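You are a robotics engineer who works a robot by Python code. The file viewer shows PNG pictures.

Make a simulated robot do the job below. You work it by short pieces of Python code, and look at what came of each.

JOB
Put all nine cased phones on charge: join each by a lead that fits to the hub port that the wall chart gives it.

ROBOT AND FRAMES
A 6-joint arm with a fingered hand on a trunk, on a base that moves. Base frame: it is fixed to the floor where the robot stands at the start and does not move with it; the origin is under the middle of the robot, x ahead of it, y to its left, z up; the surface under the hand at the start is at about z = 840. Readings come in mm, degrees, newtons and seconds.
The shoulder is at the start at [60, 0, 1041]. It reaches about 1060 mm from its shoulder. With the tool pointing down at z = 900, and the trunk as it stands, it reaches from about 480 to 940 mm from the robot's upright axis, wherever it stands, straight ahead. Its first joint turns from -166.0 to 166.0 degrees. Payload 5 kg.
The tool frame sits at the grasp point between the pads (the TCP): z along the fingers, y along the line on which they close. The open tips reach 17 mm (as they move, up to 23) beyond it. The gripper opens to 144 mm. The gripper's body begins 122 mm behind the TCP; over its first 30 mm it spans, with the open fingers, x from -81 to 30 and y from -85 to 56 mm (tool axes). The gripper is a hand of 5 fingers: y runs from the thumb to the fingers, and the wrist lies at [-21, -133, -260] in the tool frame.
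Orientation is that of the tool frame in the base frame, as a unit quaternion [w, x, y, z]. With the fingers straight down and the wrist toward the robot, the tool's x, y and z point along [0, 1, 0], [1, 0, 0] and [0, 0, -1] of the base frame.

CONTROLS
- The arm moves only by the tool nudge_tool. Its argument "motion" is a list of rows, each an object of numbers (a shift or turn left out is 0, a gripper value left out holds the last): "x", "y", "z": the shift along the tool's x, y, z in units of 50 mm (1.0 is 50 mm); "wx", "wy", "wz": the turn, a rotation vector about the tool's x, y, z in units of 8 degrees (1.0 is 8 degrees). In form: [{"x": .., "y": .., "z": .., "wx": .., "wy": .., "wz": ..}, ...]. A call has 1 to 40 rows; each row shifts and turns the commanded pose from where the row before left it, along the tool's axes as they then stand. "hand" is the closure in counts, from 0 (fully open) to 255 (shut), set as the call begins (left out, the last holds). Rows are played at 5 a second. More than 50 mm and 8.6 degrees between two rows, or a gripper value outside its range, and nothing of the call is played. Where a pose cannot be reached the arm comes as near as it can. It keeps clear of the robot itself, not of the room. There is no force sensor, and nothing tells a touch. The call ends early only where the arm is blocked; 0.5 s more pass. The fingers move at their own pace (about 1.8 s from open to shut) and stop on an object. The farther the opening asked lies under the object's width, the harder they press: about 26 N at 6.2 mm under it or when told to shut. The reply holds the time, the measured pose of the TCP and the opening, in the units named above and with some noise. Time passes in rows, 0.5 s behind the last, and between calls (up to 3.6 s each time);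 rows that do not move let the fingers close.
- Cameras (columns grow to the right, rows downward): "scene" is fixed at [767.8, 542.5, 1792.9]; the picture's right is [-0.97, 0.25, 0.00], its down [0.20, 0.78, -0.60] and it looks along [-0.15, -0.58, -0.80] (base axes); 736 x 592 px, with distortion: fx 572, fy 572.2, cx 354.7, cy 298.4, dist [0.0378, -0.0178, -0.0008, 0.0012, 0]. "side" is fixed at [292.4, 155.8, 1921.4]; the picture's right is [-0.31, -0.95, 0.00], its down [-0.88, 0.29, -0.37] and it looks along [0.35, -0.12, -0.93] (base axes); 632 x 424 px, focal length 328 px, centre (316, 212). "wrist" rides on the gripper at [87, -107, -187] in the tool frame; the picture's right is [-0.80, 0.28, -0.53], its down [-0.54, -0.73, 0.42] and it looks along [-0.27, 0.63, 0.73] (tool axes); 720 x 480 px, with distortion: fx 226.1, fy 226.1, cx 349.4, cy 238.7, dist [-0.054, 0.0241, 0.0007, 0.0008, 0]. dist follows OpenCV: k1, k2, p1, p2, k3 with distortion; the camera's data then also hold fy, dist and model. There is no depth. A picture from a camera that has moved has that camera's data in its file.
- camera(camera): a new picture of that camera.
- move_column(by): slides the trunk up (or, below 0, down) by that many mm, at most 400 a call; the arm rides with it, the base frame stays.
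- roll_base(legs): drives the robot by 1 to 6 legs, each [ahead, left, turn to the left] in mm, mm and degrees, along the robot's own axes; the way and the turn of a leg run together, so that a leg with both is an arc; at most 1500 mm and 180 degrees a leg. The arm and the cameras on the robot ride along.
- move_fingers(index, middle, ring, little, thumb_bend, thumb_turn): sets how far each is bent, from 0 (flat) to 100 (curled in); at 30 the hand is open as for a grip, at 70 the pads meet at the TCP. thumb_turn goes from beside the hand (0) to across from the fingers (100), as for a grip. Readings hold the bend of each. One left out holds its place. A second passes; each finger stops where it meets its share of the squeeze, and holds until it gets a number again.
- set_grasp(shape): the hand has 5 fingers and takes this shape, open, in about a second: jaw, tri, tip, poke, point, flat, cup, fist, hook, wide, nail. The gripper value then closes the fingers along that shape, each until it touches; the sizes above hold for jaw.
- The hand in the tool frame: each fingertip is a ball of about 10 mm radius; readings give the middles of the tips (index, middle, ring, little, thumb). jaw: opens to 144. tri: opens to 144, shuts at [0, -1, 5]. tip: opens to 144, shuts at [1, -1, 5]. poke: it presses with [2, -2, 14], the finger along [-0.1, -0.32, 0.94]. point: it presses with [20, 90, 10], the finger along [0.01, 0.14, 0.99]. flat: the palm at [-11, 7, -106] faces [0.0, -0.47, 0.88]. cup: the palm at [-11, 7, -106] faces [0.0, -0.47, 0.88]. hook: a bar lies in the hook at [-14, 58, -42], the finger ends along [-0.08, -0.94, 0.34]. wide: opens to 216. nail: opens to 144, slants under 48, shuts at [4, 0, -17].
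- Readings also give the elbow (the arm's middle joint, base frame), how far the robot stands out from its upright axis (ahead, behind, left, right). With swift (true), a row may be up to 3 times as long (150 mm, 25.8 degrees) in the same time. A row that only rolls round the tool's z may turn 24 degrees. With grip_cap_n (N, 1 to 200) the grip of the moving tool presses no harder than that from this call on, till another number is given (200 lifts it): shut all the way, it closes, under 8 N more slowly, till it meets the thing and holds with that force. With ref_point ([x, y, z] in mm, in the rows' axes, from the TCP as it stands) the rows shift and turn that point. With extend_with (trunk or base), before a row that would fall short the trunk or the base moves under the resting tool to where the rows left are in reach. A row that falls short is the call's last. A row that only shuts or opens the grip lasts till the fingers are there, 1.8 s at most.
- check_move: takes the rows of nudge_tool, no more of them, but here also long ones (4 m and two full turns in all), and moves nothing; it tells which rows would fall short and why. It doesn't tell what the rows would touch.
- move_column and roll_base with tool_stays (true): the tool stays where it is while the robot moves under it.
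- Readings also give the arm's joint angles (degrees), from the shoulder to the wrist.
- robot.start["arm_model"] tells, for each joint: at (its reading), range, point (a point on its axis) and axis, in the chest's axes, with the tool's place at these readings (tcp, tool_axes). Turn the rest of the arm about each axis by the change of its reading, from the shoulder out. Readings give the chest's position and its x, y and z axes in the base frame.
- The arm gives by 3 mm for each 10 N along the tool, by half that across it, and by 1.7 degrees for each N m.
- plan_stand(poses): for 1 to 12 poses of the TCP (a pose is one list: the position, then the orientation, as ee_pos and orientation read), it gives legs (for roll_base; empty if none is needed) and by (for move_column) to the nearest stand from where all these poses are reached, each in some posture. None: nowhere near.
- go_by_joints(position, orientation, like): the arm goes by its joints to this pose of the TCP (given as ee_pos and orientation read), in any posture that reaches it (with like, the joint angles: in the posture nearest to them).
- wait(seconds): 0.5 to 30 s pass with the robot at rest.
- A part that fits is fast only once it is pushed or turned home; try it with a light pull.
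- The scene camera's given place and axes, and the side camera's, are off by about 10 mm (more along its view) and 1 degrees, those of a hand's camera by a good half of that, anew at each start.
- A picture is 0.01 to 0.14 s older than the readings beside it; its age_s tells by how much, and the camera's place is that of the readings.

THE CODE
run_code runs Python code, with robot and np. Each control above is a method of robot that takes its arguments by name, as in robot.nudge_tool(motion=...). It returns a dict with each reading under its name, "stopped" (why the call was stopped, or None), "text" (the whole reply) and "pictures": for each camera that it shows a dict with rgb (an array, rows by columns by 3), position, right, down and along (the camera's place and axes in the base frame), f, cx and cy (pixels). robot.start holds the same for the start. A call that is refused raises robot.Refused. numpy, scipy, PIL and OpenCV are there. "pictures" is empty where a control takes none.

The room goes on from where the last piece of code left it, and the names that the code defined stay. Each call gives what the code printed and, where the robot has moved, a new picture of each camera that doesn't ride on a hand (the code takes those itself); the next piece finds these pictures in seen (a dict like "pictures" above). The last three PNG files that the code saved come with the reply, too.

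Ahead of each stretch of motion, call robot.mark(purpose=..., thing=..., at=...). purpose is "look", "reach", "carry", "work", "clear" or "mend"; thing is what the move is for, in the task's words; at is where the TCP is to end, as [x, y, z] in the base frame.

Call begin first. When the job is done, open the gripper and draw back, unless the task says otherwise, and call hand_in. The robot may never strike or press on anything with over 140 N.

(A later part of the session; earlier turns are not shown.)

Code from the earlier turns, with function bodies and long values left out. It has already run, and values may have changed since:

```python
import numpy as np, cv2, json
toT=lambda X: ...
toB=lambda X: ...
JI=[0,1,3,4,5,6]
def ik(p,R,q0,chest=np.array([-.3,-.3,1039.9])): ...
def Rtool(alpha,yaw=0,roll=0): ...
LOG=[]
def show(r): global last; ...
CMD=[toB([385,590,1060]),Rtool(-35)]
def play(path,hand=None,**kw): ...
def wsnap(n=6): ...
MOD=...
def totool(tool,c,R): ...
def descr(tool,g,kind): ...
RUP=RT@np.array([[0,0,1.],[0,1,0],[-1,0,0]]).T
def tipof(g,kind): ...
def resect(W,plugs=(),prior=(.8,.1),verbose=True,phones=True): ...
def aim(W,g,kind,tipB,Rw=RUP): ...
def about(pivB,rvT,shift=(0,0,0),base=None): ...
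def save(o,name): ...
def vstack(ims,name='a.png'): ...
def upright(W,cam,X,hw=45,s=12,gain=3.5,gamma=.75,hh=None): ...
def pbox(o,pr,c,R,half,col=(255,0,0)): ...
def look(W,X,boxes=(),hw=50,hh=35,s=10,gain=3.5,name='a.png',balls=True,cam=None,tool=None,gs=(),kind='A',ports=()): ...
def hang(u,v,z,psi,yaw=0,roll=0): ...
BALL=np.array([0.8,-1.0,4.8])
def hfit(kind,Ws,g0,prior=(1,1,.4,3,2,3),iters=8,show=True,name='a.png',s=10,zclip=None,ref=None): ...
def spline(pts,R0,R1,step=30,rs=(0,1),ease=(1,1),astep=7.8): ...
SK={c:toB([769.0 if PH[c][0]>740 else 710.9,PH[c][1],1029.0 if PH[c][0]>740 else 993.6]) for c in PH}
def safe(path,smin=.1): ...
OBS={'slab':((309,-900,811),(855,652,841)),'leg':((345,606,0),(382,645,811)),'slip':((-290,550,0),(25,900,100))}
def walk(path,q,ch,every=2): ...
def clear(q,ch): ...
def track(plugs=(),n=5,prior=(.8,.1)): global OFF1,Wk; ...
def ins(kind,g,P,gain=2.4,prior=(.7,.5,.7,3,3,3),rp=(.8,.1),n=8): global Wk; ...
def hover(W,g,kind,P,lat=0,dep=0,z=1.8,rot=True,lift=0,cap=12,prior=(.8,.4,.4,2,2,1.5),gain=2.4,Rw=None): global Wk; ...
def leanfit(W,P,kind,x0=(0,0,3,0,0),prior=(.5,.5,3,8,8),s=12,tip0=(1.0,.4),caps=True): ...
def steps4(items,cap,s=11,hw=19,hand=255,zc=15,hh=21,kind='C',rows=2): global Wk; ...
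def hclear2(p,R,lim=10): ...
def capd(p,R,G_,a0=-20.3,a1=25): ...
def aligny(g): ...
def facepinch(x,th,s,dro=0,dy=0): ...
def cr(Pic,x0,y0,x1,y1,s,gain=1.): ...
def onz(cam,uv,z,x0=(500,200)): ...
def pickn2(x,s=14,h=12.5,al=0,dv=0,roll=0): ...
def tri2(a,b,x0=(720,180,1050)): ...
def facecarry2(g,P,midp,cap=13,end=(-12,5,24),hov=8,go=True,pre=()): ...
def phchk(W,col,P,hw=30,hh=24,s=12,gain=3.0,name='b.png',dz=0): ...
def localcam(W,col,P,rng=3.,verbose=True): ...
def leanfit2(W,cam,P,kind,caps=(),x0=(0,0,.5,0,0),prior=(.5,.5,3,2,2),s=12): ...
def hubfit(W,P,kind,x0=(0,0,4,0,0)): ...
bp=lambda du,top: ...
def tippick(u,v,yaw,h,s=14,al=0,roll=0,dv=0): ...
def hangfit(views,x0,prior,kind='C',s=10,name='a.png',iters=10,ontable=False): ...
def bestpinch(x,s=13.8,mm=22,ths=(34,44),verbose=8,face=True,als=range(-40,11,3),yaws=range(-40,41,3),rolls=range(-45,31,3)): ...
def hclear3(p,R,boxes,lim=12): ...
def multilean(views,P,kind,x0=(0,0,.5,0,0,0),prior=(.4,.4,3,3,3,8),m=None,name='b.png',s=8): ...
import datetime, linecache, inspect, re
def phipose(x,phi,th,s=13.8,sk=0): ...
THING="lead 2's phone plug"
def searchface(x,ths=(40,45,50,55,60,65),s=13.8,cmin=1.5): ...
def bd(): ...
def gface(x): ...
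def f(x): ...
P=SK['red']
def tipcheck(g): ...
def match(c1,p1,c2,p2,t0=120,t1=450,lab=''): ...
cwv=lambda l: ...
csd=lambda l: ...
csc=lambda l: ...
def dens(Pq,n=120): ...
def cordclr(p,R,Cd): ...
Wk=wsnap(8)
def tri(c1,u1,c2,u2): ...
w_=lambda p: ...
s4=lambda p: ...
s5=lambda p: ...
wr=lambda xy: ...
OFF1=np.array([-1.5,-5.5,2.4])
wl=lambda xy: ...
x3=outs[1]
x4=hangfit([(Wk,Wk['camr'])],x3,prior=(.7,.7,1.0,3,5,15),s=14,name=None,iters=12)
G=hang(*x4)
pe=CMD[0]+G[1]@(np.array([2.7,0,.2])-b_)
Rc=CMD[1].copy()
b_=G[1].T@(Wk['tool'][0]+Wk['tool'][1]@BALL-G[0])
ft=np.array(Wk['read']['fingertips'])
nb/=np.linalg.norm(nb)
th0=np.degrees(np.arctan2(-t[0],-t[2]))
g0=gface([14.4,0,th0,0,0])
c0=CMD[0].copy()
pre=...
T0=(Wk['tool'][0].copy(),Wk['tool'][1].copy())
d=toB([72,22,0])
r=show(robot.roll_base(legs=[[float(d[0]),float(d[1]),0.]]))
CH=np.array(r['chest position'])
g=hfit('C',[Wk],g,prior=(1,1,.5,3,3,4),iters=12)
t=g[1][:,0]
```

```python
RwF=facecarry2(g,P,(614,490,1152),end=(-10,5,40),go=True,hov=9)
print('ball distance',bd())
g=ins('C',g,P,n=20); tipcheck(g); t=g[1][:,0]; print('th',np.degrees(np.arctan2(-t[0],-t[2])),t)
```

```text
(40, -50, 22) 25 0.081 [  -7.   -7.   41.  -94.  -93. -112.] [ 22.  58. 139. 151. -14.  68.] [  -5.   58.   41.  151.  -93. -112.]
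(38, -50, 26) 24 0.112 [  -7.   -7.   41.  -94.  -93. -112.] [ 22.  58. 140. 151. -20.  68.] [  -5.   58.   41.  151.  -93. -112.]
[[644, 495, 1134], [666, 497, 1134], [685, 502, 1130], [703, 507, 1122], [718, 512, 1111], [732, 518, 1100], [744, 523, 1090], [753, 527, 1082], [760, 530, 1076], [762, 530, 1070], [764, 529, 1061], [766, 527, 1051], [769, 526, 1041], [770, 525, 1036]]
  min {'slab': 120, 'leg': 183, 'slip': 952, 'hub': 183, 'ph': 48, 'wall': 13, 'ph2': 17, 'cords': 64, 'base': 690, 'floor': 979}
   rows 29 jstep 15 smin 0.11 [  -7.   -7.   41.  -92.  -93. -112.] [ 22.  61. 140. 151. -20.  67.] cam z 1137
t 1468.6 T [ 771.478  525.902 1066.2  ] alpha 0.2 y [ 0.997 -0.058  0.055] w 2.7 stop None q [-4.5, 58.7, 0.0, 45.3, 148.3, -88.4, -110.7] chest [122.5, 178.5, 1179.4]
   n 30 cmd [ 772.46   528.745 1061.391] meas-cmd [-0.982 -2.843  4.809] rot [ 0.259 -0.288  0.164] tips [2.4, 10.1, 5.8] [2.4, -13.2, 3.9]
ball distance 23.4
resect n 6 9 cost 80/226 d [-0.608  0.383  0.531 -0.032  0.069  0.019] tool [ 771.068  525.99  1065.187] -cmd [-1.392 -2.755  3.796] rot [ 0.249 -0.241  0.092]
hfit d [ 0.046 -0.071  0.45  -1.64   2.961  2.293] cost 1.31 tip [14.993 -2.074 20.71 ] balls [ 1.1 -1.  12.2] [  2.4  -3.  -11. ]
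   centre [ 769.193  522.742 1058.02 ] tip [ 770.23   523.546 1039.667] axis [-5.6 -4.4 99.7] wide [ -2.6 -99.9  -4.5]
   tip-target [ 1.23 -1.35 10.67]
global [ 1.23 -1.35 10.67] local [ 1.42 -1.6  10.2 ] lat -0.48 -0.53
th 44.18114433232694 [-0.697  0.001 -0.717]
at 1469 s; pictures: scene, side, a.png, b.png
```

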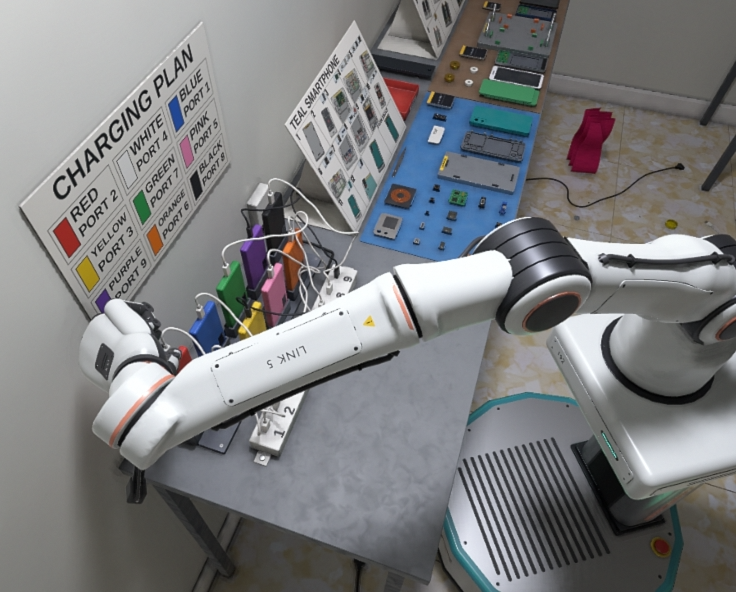

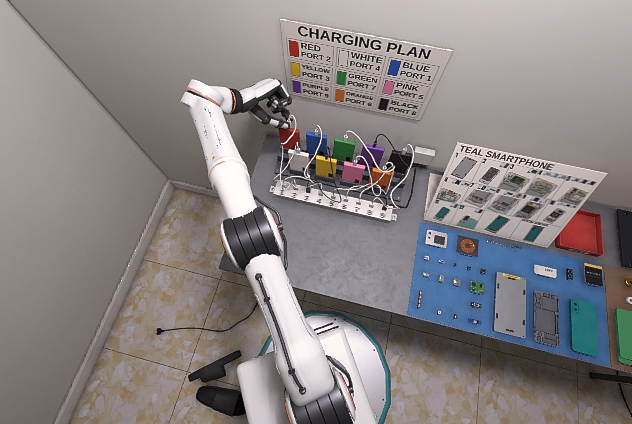

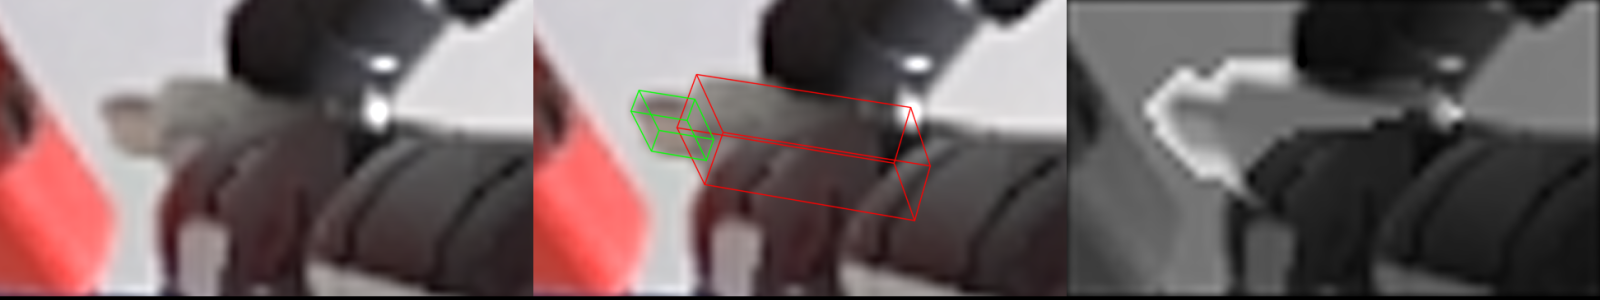

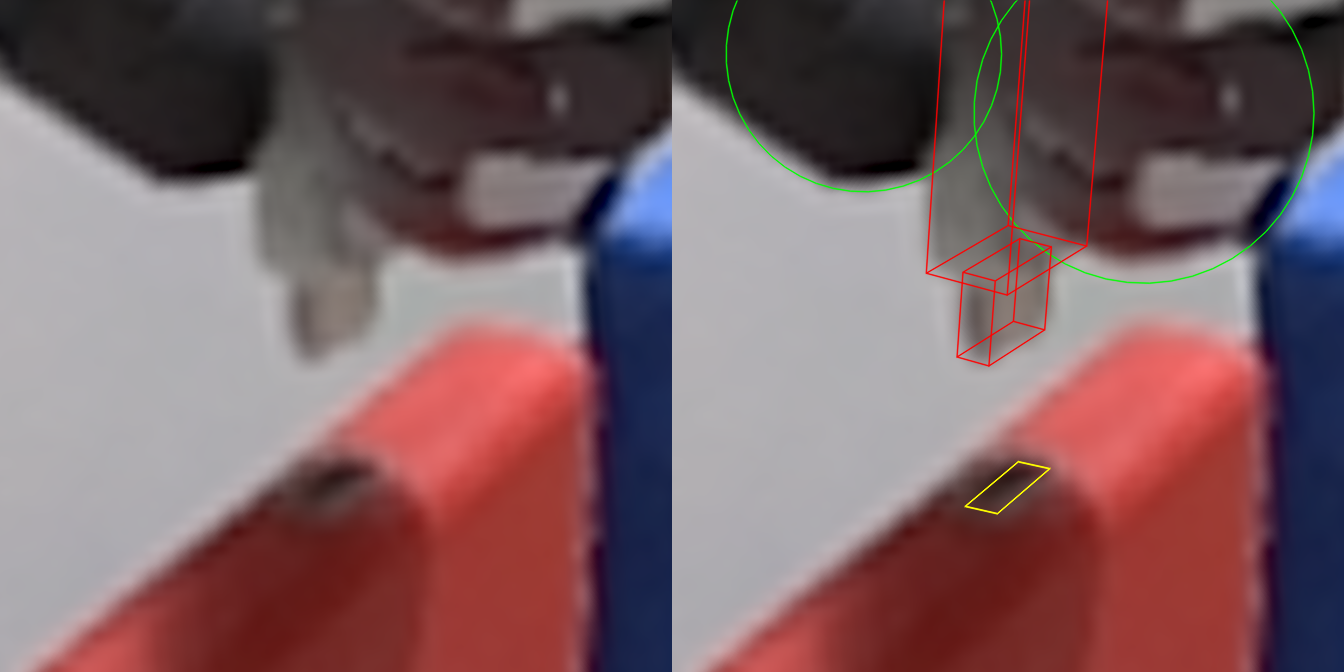

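```python
pq,Rq_=aim(Wk,g,'C',P+[0,0,2.3],RwF); print(hclear3(pq,Rq_,{'wall':OBS['wall']},lim=40),clear(ik(pq,Rq_,np.array(last['joint angles'],float),CH)[0],CH)['wall'],ik(pq,Rq_,np.array(last['joint angles'],float),CH)[0][JI].round())
assert hclear3(pq,Rq_,{'wall':OBS['wall']},lim=40)['wall'][1]>8
g=hover(Wk,g,'C',P,z=2.5,cap=13,Rw=RwF,prior=(.5,.3,.3,1,1.5,1.5),gain=2.8); tipcheck(g)
ft=np.array(Wk['read']['fingertips']); print(ft[0],ft[4],'balls',toT(Wk['tool'][0]+Wk['tool'][1]@ft[0]-P).round(1),toT(Wk['tool'][0]+Wk['tool'][1]@ft[4]-P).round(1))
```

```text
{'wall': (2, 13.1)} 11.969450418379665 [  -5.   65.   36.  151.  -93. -116.]
   rows 4 jstep 3 smin 0.16 [  -5.   61.   38.  149.  -92. -116.] [  -5.   64.   42.  151.  -90. -112.] cam z 1126
t 1469.5 T [ 771.785  528.005 1056.5  ] alpha -2.1 y [ 0.999 -0.033 -0.005] w 3.5 stop None q [-4.6, 62.9, 0.0, 39.0, 150.8, -91.7, -115.7] chest [122.8, 178.4, 1179.4]
   n 4 cmd [ 772.566  531.268 1053.006] meas-cmd [-0.781 -3.263  3.494] rot [ 0.046  0.106 -0.019] tips [2.4, 10.1, 5.8] [2.4, -13.2, 3.9]
resect n 6 9 cost 74/221 d [-0.352  0.281  0.159  0.012  0.102  0.011] tool [ 771.563  528.371 1056.512] -cmd [-1.004 -2.897  3.506] rot [-0.067  0.04  -0.022]
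hfit d [ 0.015 -0.028  0.086 -0.094  0.407  0.127] cost 1.23 tip [15.036 -1.859 20.646] balls [ 1.  -1.  12.1] [  2.5  -3.  -11.1]
   centre [ 769.435  524.749 1049.655] tip [ 769.479  524.684 1031.256] axis [ -0.2   0.4 100. ] wide [  -0.4 -100.     0.3]
   tip-target [ 0.48 -0.21  2.26] lat -0.33 dep 0.41 w 3.5
global [ 0.48 -0.21  2.26] local [ 0.64 -0.54  1.6 ] lat -0.33 -0.33
[ 2.4 10.1  5.8] [  2.4 -13.2   3.9] balls [12.6  0.8 21.7] [-10.7   2.9  23.1]
at 1470 s; pictures: scene, side, a.png
```

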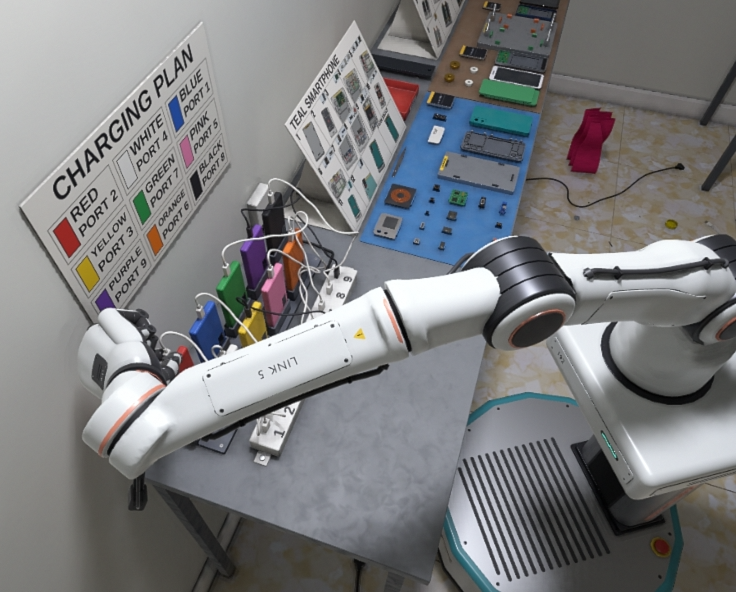

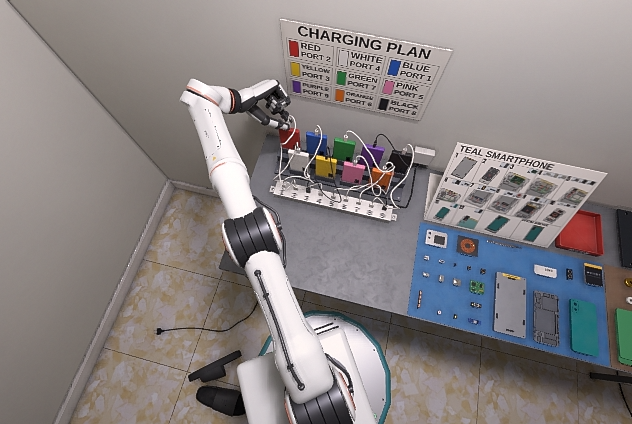

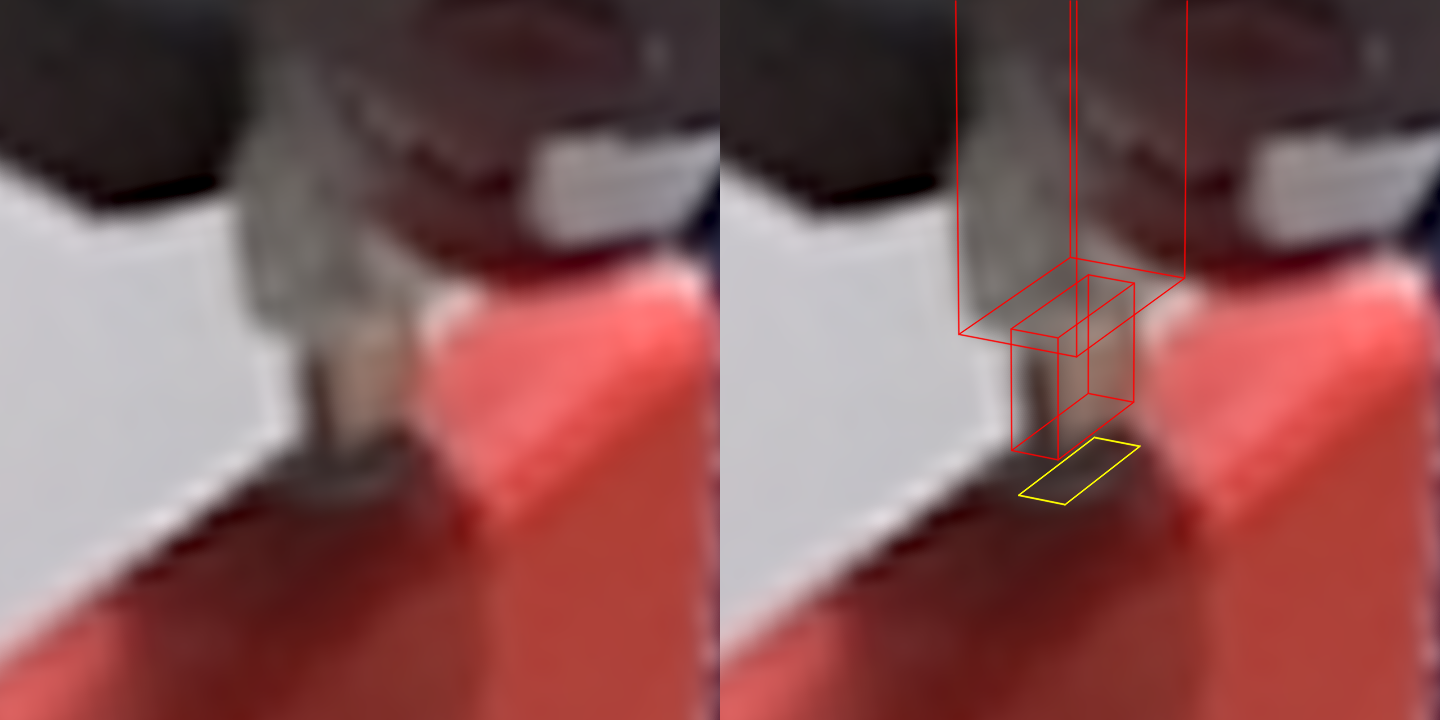

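```python
p0,R0=CMD[0].copy(),CMD[1].copy(); piv=P.copy()
robot.mark(purpose='work',thing=THING,at=list(p0+[0,0,-17]))
steps4([((-.45,.6,-1),(0,0,0)),((-.45,.6,-2.8),(0,0,0)),((-.6,.6,-4.6),(0,0,0))],13,s=15,hw=17,hh=18,zc=10,rows=1)
g2=hfit('C',[Wk],g,prior=(.6,.5,.4,1.5,2,2),s=12,iters=8,zclip=P[2],show=False); descr(Wk['tool'],g2,'C'); tipcheck(g2)
```

```text
(-0.45, 0.6, -1) (0, 0, 0) t 1469.9 z 1055.6 lag [-1.2 -3.1  3.6] w 3.5 [ 2.4 10.1  5.8] [  2.4 -13.2   3.9] balls [12.   1.2 20.8] [-11.3   3.3  22.2]
(-0.45, 0.6, -2.8) (0, 0, 0) t 1470.6 z 1054.1 lag [-1.1 -2.8  3.9] w 3.5 [ 2.4 10.1  5.8] [  2.4 -13.2   3.9] balls [12.1  1.5 19.3] [-11.2   3.6  20.6]
(-0.6, 0.6, -4.6) (0, 0, 0) t 1471.1 z 1053.1 lag [-1.  -2.7  4.7] w 3.3 [ 2.4 10.1  5.8] [  2.1 -12.2   3.9] balls [12.   1.6 18.3] [-10.3   3.4  19.9]
hfit d [ 0.325 -0.036  0.1   -0.262  1.325  0.35 ] cost 0.97 tip [14.92  -1.34  20.294] balls [ 0.4 -1.  12. ] [  2.6  -2.7 -10.2]
   centre [ 768.944  525.562 1046.585] tip [ 769.482  525.624 1028.193] axis [ -2.9  -0.3 100. ] wide [  -0.8 -100.    -0.4]
global [ 0.48  0.73 -0.81] local [ 0.64  0.55 -1.2 ] lat -0.76 -0.82
at 1471 s; pictures: scene, side, a.png
```

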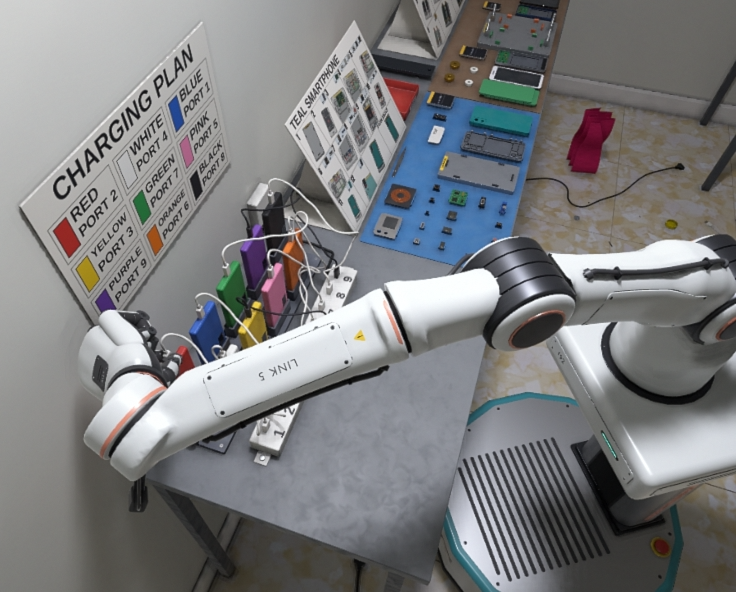

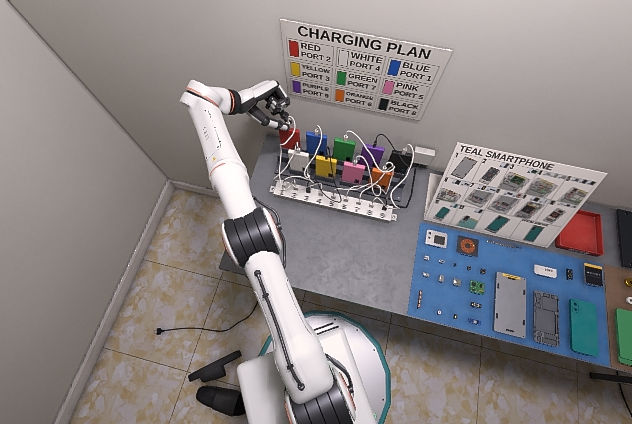

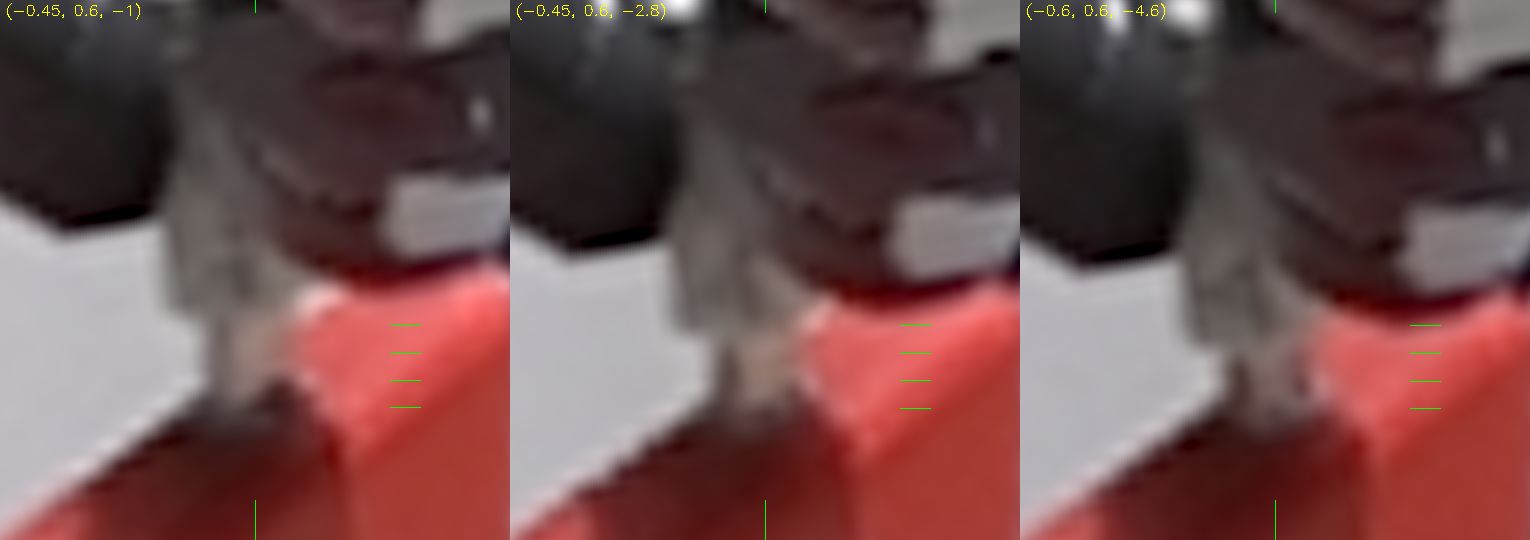

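```python
steps4([((-1.0,-.2,-6.3),(0,0,0)),((-1.5,-1.1,-8),(0,0,0)),((-1.9,-1.8,-9.6),(0,0,0))],14,s=15,hw=17,hh=18,zc=10,rows=1)
g2=hfit('C',[Wk],g2,prior=(.8,.6,.5,2,3,3),s=12,iters=8,zclip=P[2],show=False); descr(Wk['tool'],g2,'C'); tipcheck(g2)
```

```text
(-1.0, -0.2, -6.3) (0, 0, 0) t 1471.6 z 1052.4 lag [-0.9 -1.8  5.7] w 4.4 [1.6 9.6 5.4] [  1.3 -13.2   3.7] balls [11.2  1.4 18.5] [-11.6   3.1  19.9]
(-1.5, -1.1, -8) (0, 0, 0) t 1472.1 z 1051.6 lag [-1.2 -1.9  6.5] w 4.4 [ 2.3 10.2  5.2] [  1.3 -13.2   3.7] balls [11.   1.  17.3] [-12.4   2.2  19. ]
(-1.9, -1.8, -9.6) (0, 0, 0) t 1472.5 z 1051.2 lag [-0.4 -1.7  7.8] w 4.3 [2.1 9.7 4.9] [  1.3 -13.2   3.7] balls [10.9  0.6 17.2] [-12.    1.7  18.6]
hfit d [ 0.489  0.014  0.109 -0.396  3.283  1.046] cost 0.96 tip [14.775 -0.2   19.655] balls [ 0.  -1.5 11.6] [  3.4  -2.3 -11.1]
   centre [ 768.34   524.188 1045.105] tip [ 769.987  524.588 1026.783] axis [-8.9 -2.2 99.6] wide [  -1.4 -100.    -2.3]
global [ 0.99 -0.31 -2.22] local [ 1.07 -0.33 -2.75] lat -0.73 -0.8
at 1473 s; pictures: scene, side, a.png
```

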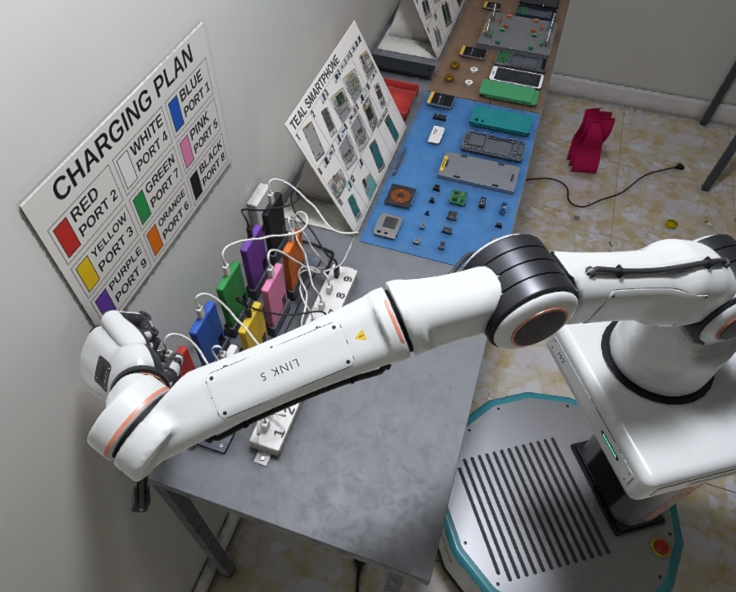

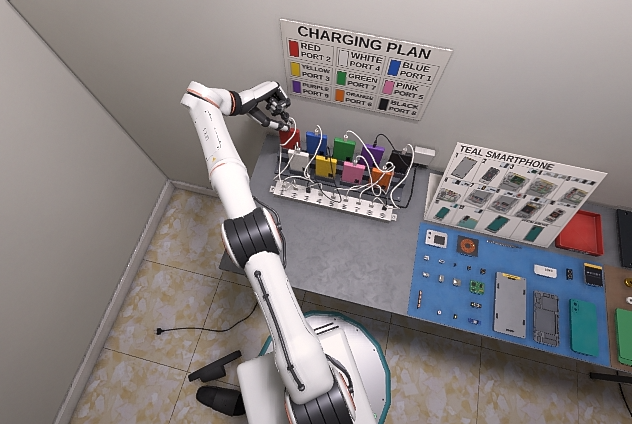

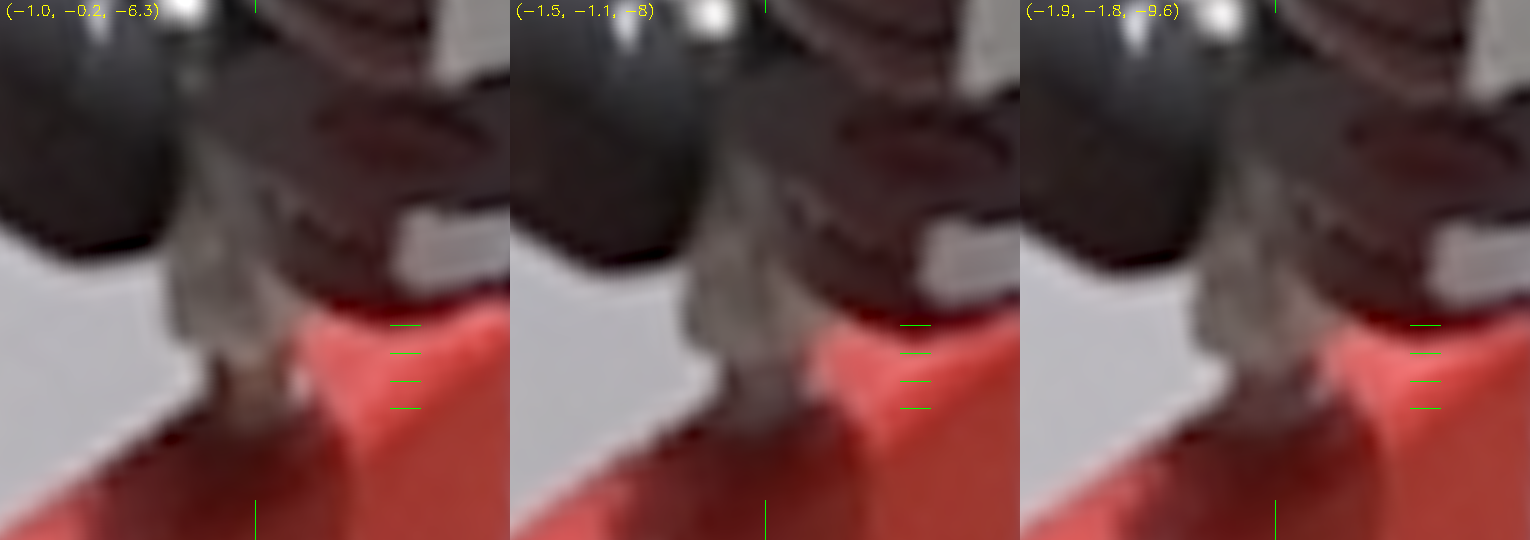

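```python
steps4([((-1.1,-1.8,-11),(0,0,0)),((-1.2,-2.2,-12.5),(0,0,0)),((-1.5,-2.6,-13.8),(0,0,0))],15,s=15,hw=17,hh=18,zc=10,rows=1)
g2=hfit('C',[Wk],g2,prior=(.8,.6,.5,2,3,3),s=12,iters=8,zclip=P[2],show=False); descr(Wk['tool'],g2,'C'); tipcheck(g2)
```

```text
(-1.1, -1.8, -11) (0, 0, 0) t 1472.9 z 1050.9 lag [-1.1 -1.8  8.9] w 4.5 [2.1 9.7 4.9] [  1.  -12.4   2.9] balls [11.   0.5 17. ] [-11.1   1.9  19.1]
(-1.2, -2.2, -12.5) (0, 0, 0) t 1473.5 z 1050.0 lag [-0.9 -1.6  9.5] w 5.0 [ 1.4 10.4  4.9] [ -0.2 -12.8   3.1] balls [11.8 -0.2 16.6] [-11.4   0.7  18.9]
(-1.5, -2.6, -13.8) (0, 0, 0) t 1473.9 z 1049.1 lag [-0.3 -1.1  9.9] w 5.0 [ 1.4 10.4  4.9] [  0.1 -12.8   3.1] balls [12.1 -0.1 15.6] [-11.1   1.   17.8]
hfit d [ 1.129  0.102 -0.071 -0.272  0.392  0.574] cost 0.71 tip [14.022 -0.244 18.808] balls [-0.7 -1.2 12.4] [  3.6  -1.9 -10.5]
   centre [ 768.696  523.828 1044.142] tip [ 770.491  524.405 1025.839] axis [-9.8 -3.1 99.5] wide [ -1.7 -99.9  -3.3]
global [ 1.49 -0.49 -3.16] local [ 1.61 -0.52 -3.67] lat -1.1 -1.19
at 1474 s; pictures: scene, side, a.png
```

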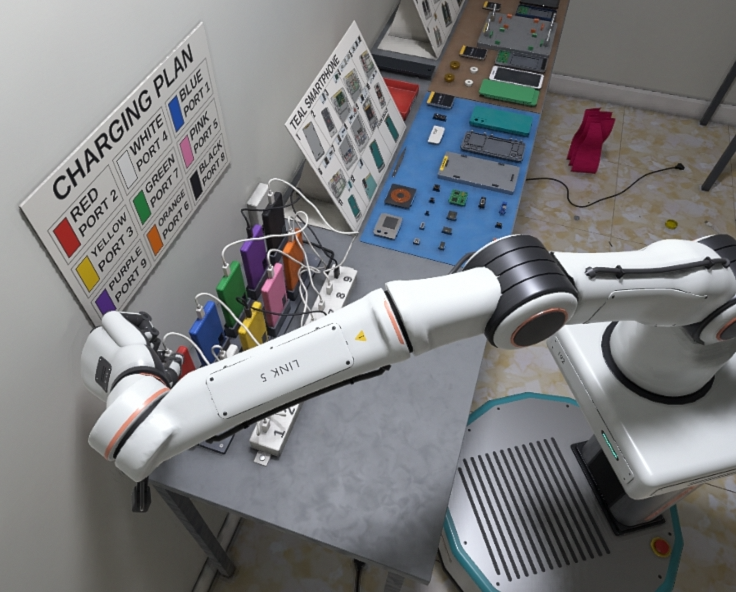

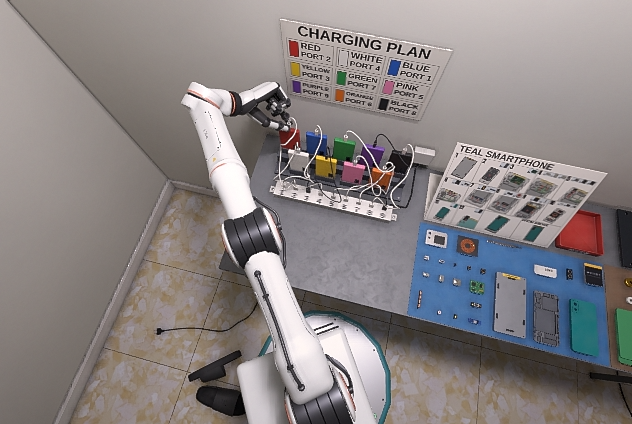

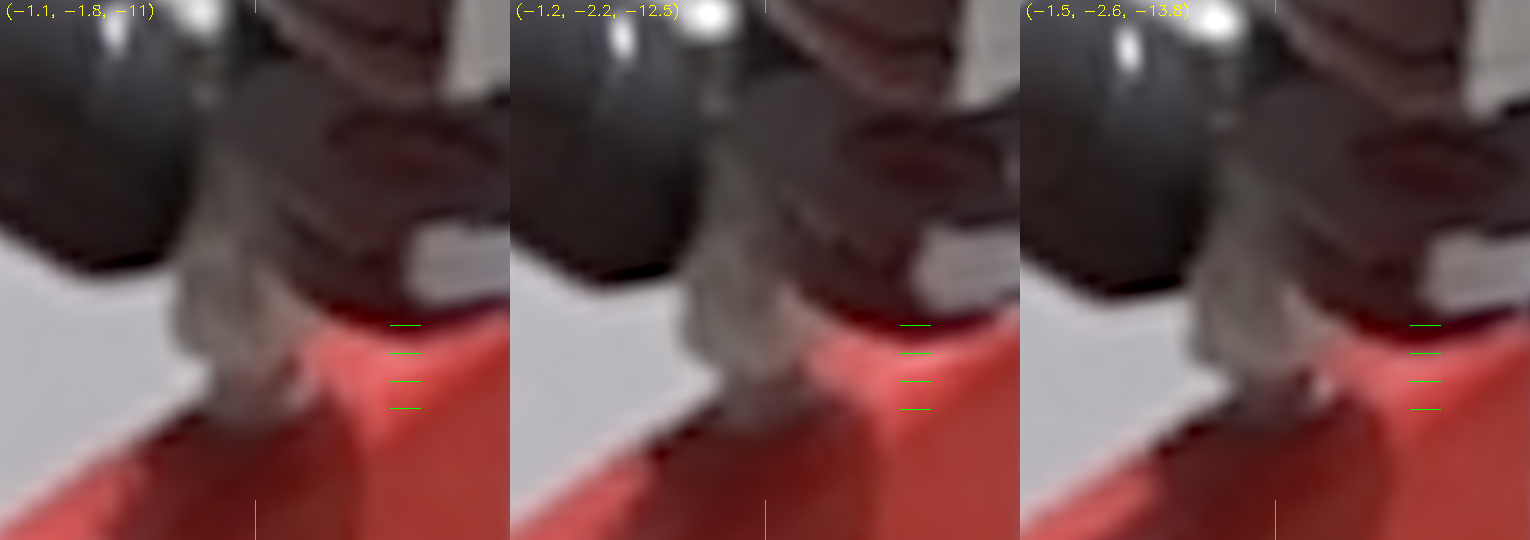

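```python
steps4([((-1.5,-1.4,-14.6),(0,0,0)),((-1.7,-1.2,-15.9),(0,0,0))],15.5,s=15,hw=17,hh=18,zc=10,rows=1)
g2=hfit('C',[Wk],g2,prior=(.8,.6,.5,2,3,3),s=12,iters=8,zclip=P[2],show=False); descr(Wk['tool'],g2,'C'); tipcheck(g2)
```

```text
(-1.5, -1.4, -14.6) (0, 0, 0) t 1474.5 z 1046.8 lag [-0.6 -1.5  8.4] w 4.9 [ 1.4 10.4  4.9] [  0.1 -12.8   3.1] balls [11.8  0.7 13.3] [-11.3   1.8  15.5]
(-1.7, -1.2, -15.9) (0, 0, 0) t 1475.0 z 1045.9 lag [-0.4 -1.2  8.8] w 4.9 [ 1.4 10.4  4.9] [  0.1 -12.8   3.1] balls [11.8  1.2 12.4] [-11.4   2.3  14.6]
hfit d [ 0.08   0.023 -0.079  0.015  0.006 -0.033] cost 0.69 tip [13.946 -0.328 18.783] balls [-0.8 -1.2 12.4] [  3.5  -2.  -10.4]
   centre [ 768.303  525.137 1041.009] tip [ 770.093  525.686 1022.704] axis [-9.7 -3.  99.5] wide [ -1.7 -99.9  -3.2]
global [ 1.09  0.79 -6.3 ] local [ 1.31  0.45 -6.83] lat -1.33 -1.38
at 1475 s; pictures: scene, side, a.png
```

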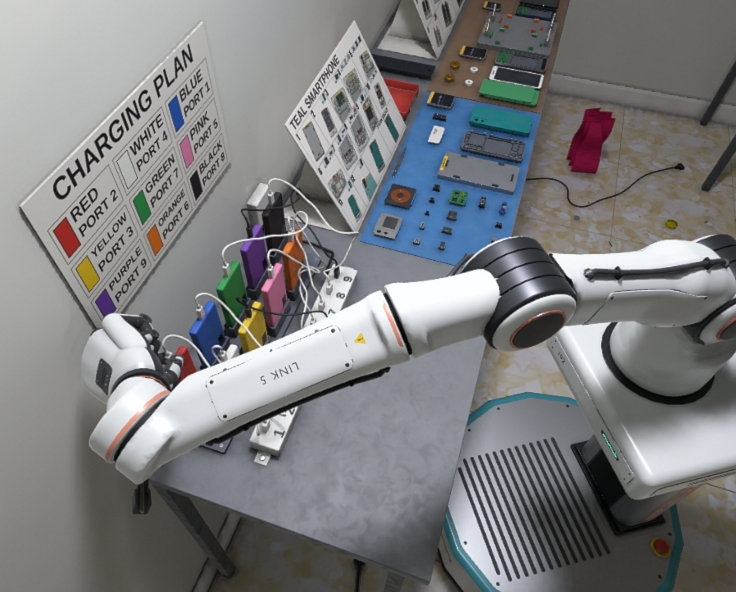

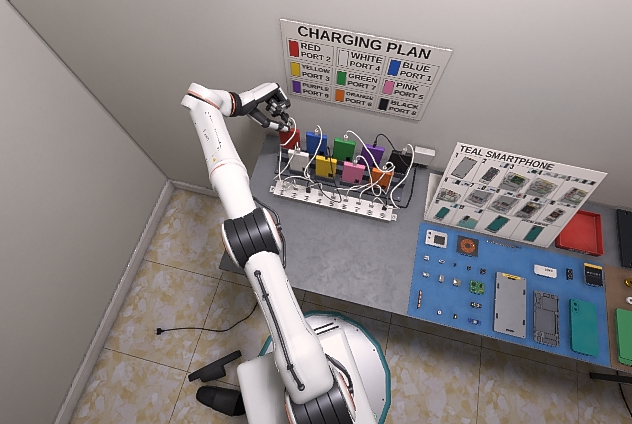

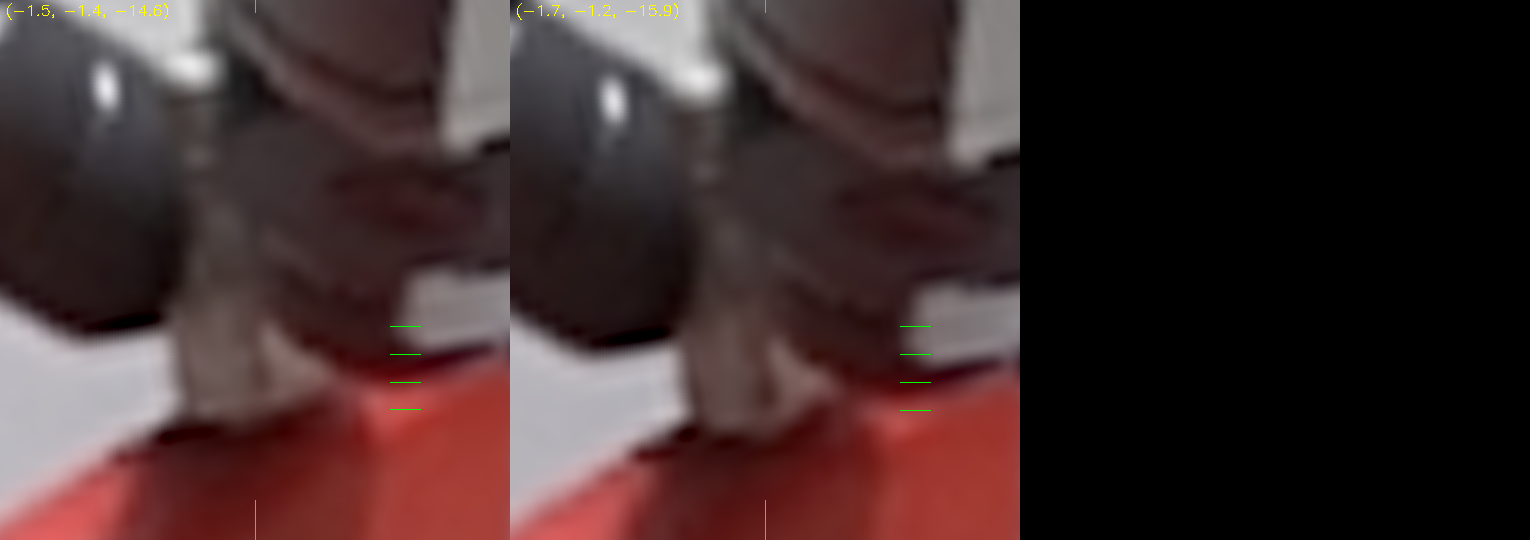

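```python
steps4([((-2.1,-1.7,-17.5),(0,0,0)),((-2.5,-2.3,-19.1),(0,0,0))],16,s=15,hw=17,hh=18,zc=10,rows=1)
import shutil; shutil.copy('a.png','c.png')
pp=about(piv,(0,0,0),(-.9,.2,-10.2),(p0,R0))
robot.mark(purpose='clear',thing=THING,at=list(pp[0]))
play([about(piv,(0,0,0),(-1.7,-1,-14.5),(p0,R0)),pp],hand=255,grip_cap_n=12); play([pp]*2,hand=222)
Wk=wsnap(24); resect(Wk); Wred=Wk
w_=leanfit(Wk,P,'C',x0=(0,0,0,0,0),tip0=(0,0),prior=(.4,.4,3,4,3),s=12); vstack([w_[1]],'a.png')
im,pr,sc=upright(Wk,Wk['camr'],P+[0,0,16],hw=24,hh=26,s=15,gain=2.6); o=im.copy(); m=MOD['C']; pbox(o,pr,P+[0,0,m[0]],RUP,m[:3],(255,0,0)); save(np.hstack([im,o]),'b.png')
```

```text
(-2.1, -1.7, -17.5) (0, 0, 0) t 1475.4 z 1045.6 lag [-0.5 -0.7 10.1] w 4.2 [1.6 9.6 7. ] [  0.1 -12.8   3.1] balls [10.4 -0.1 10.6] [-11.9   2.3  14.3]
(-2.5, -2.3, -19.1) (0, 0, 0) t 1475.9 z 1045.0 lag [-0.4 -0.2 11.1] w 4.2 [1.6 9.6 7. ] [ -1.1 -12.2   2.6] balls [10.2 -0.2 10. ] [-11.6   1.6  14.9]
t 1476.7 T [ 770.699  529.685 1047.1  ] alpha -1.9 y [ 0.999 -0.032 -0.003] w 3.8 stop None q [-4.8, 63.1, 0.0, 40.1, 150.1, -90.9, -114.8] chest [122.6, 178.4, 1179.3]
   n 2 cmd [ 771.666  531.468 1042.806] meas-cmd [-0.967 -1.784  4.294] rot [ 0.086 -0.038  0.039] tips [1.6, 9.6, 7.0] [0.6, -13.3, 3.8]
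t 1478.4 T [ 770.506  529.798 1046.7  ] alpha -2.0 y [ 1.    -0.031 -0.005] w 18.9 stop None q [-4.7, 63.0, 0.0, 40.3, 150.2, -90.8, -114.8] chest [122.7, 178.5, 1179.4]
   n 2 cmd [ 771.666  531.468 1042.806] meas-cmd [-1.16  -1.67   3.894] rot [0.16  0.092 0.095] tips [1.3, 18.3, 6.3] [-0.5, -20.4, 3.7]
resect n 6 9 cost 96/224 d [-0.985  0.795  0.497  0.033  0.091  0.116] tool [ 769.999  529.123 1046.16 ] -cmd [-1.667 -2.346  3.355] rot [ 0.069 -0.06  -0.008]
tip -0.16 -0.08 gap 0.45 lean u 1.2 v 1.5 cost 2.25
at 1478 s; pictures: scene, side, c.png, a.png, b.png
```

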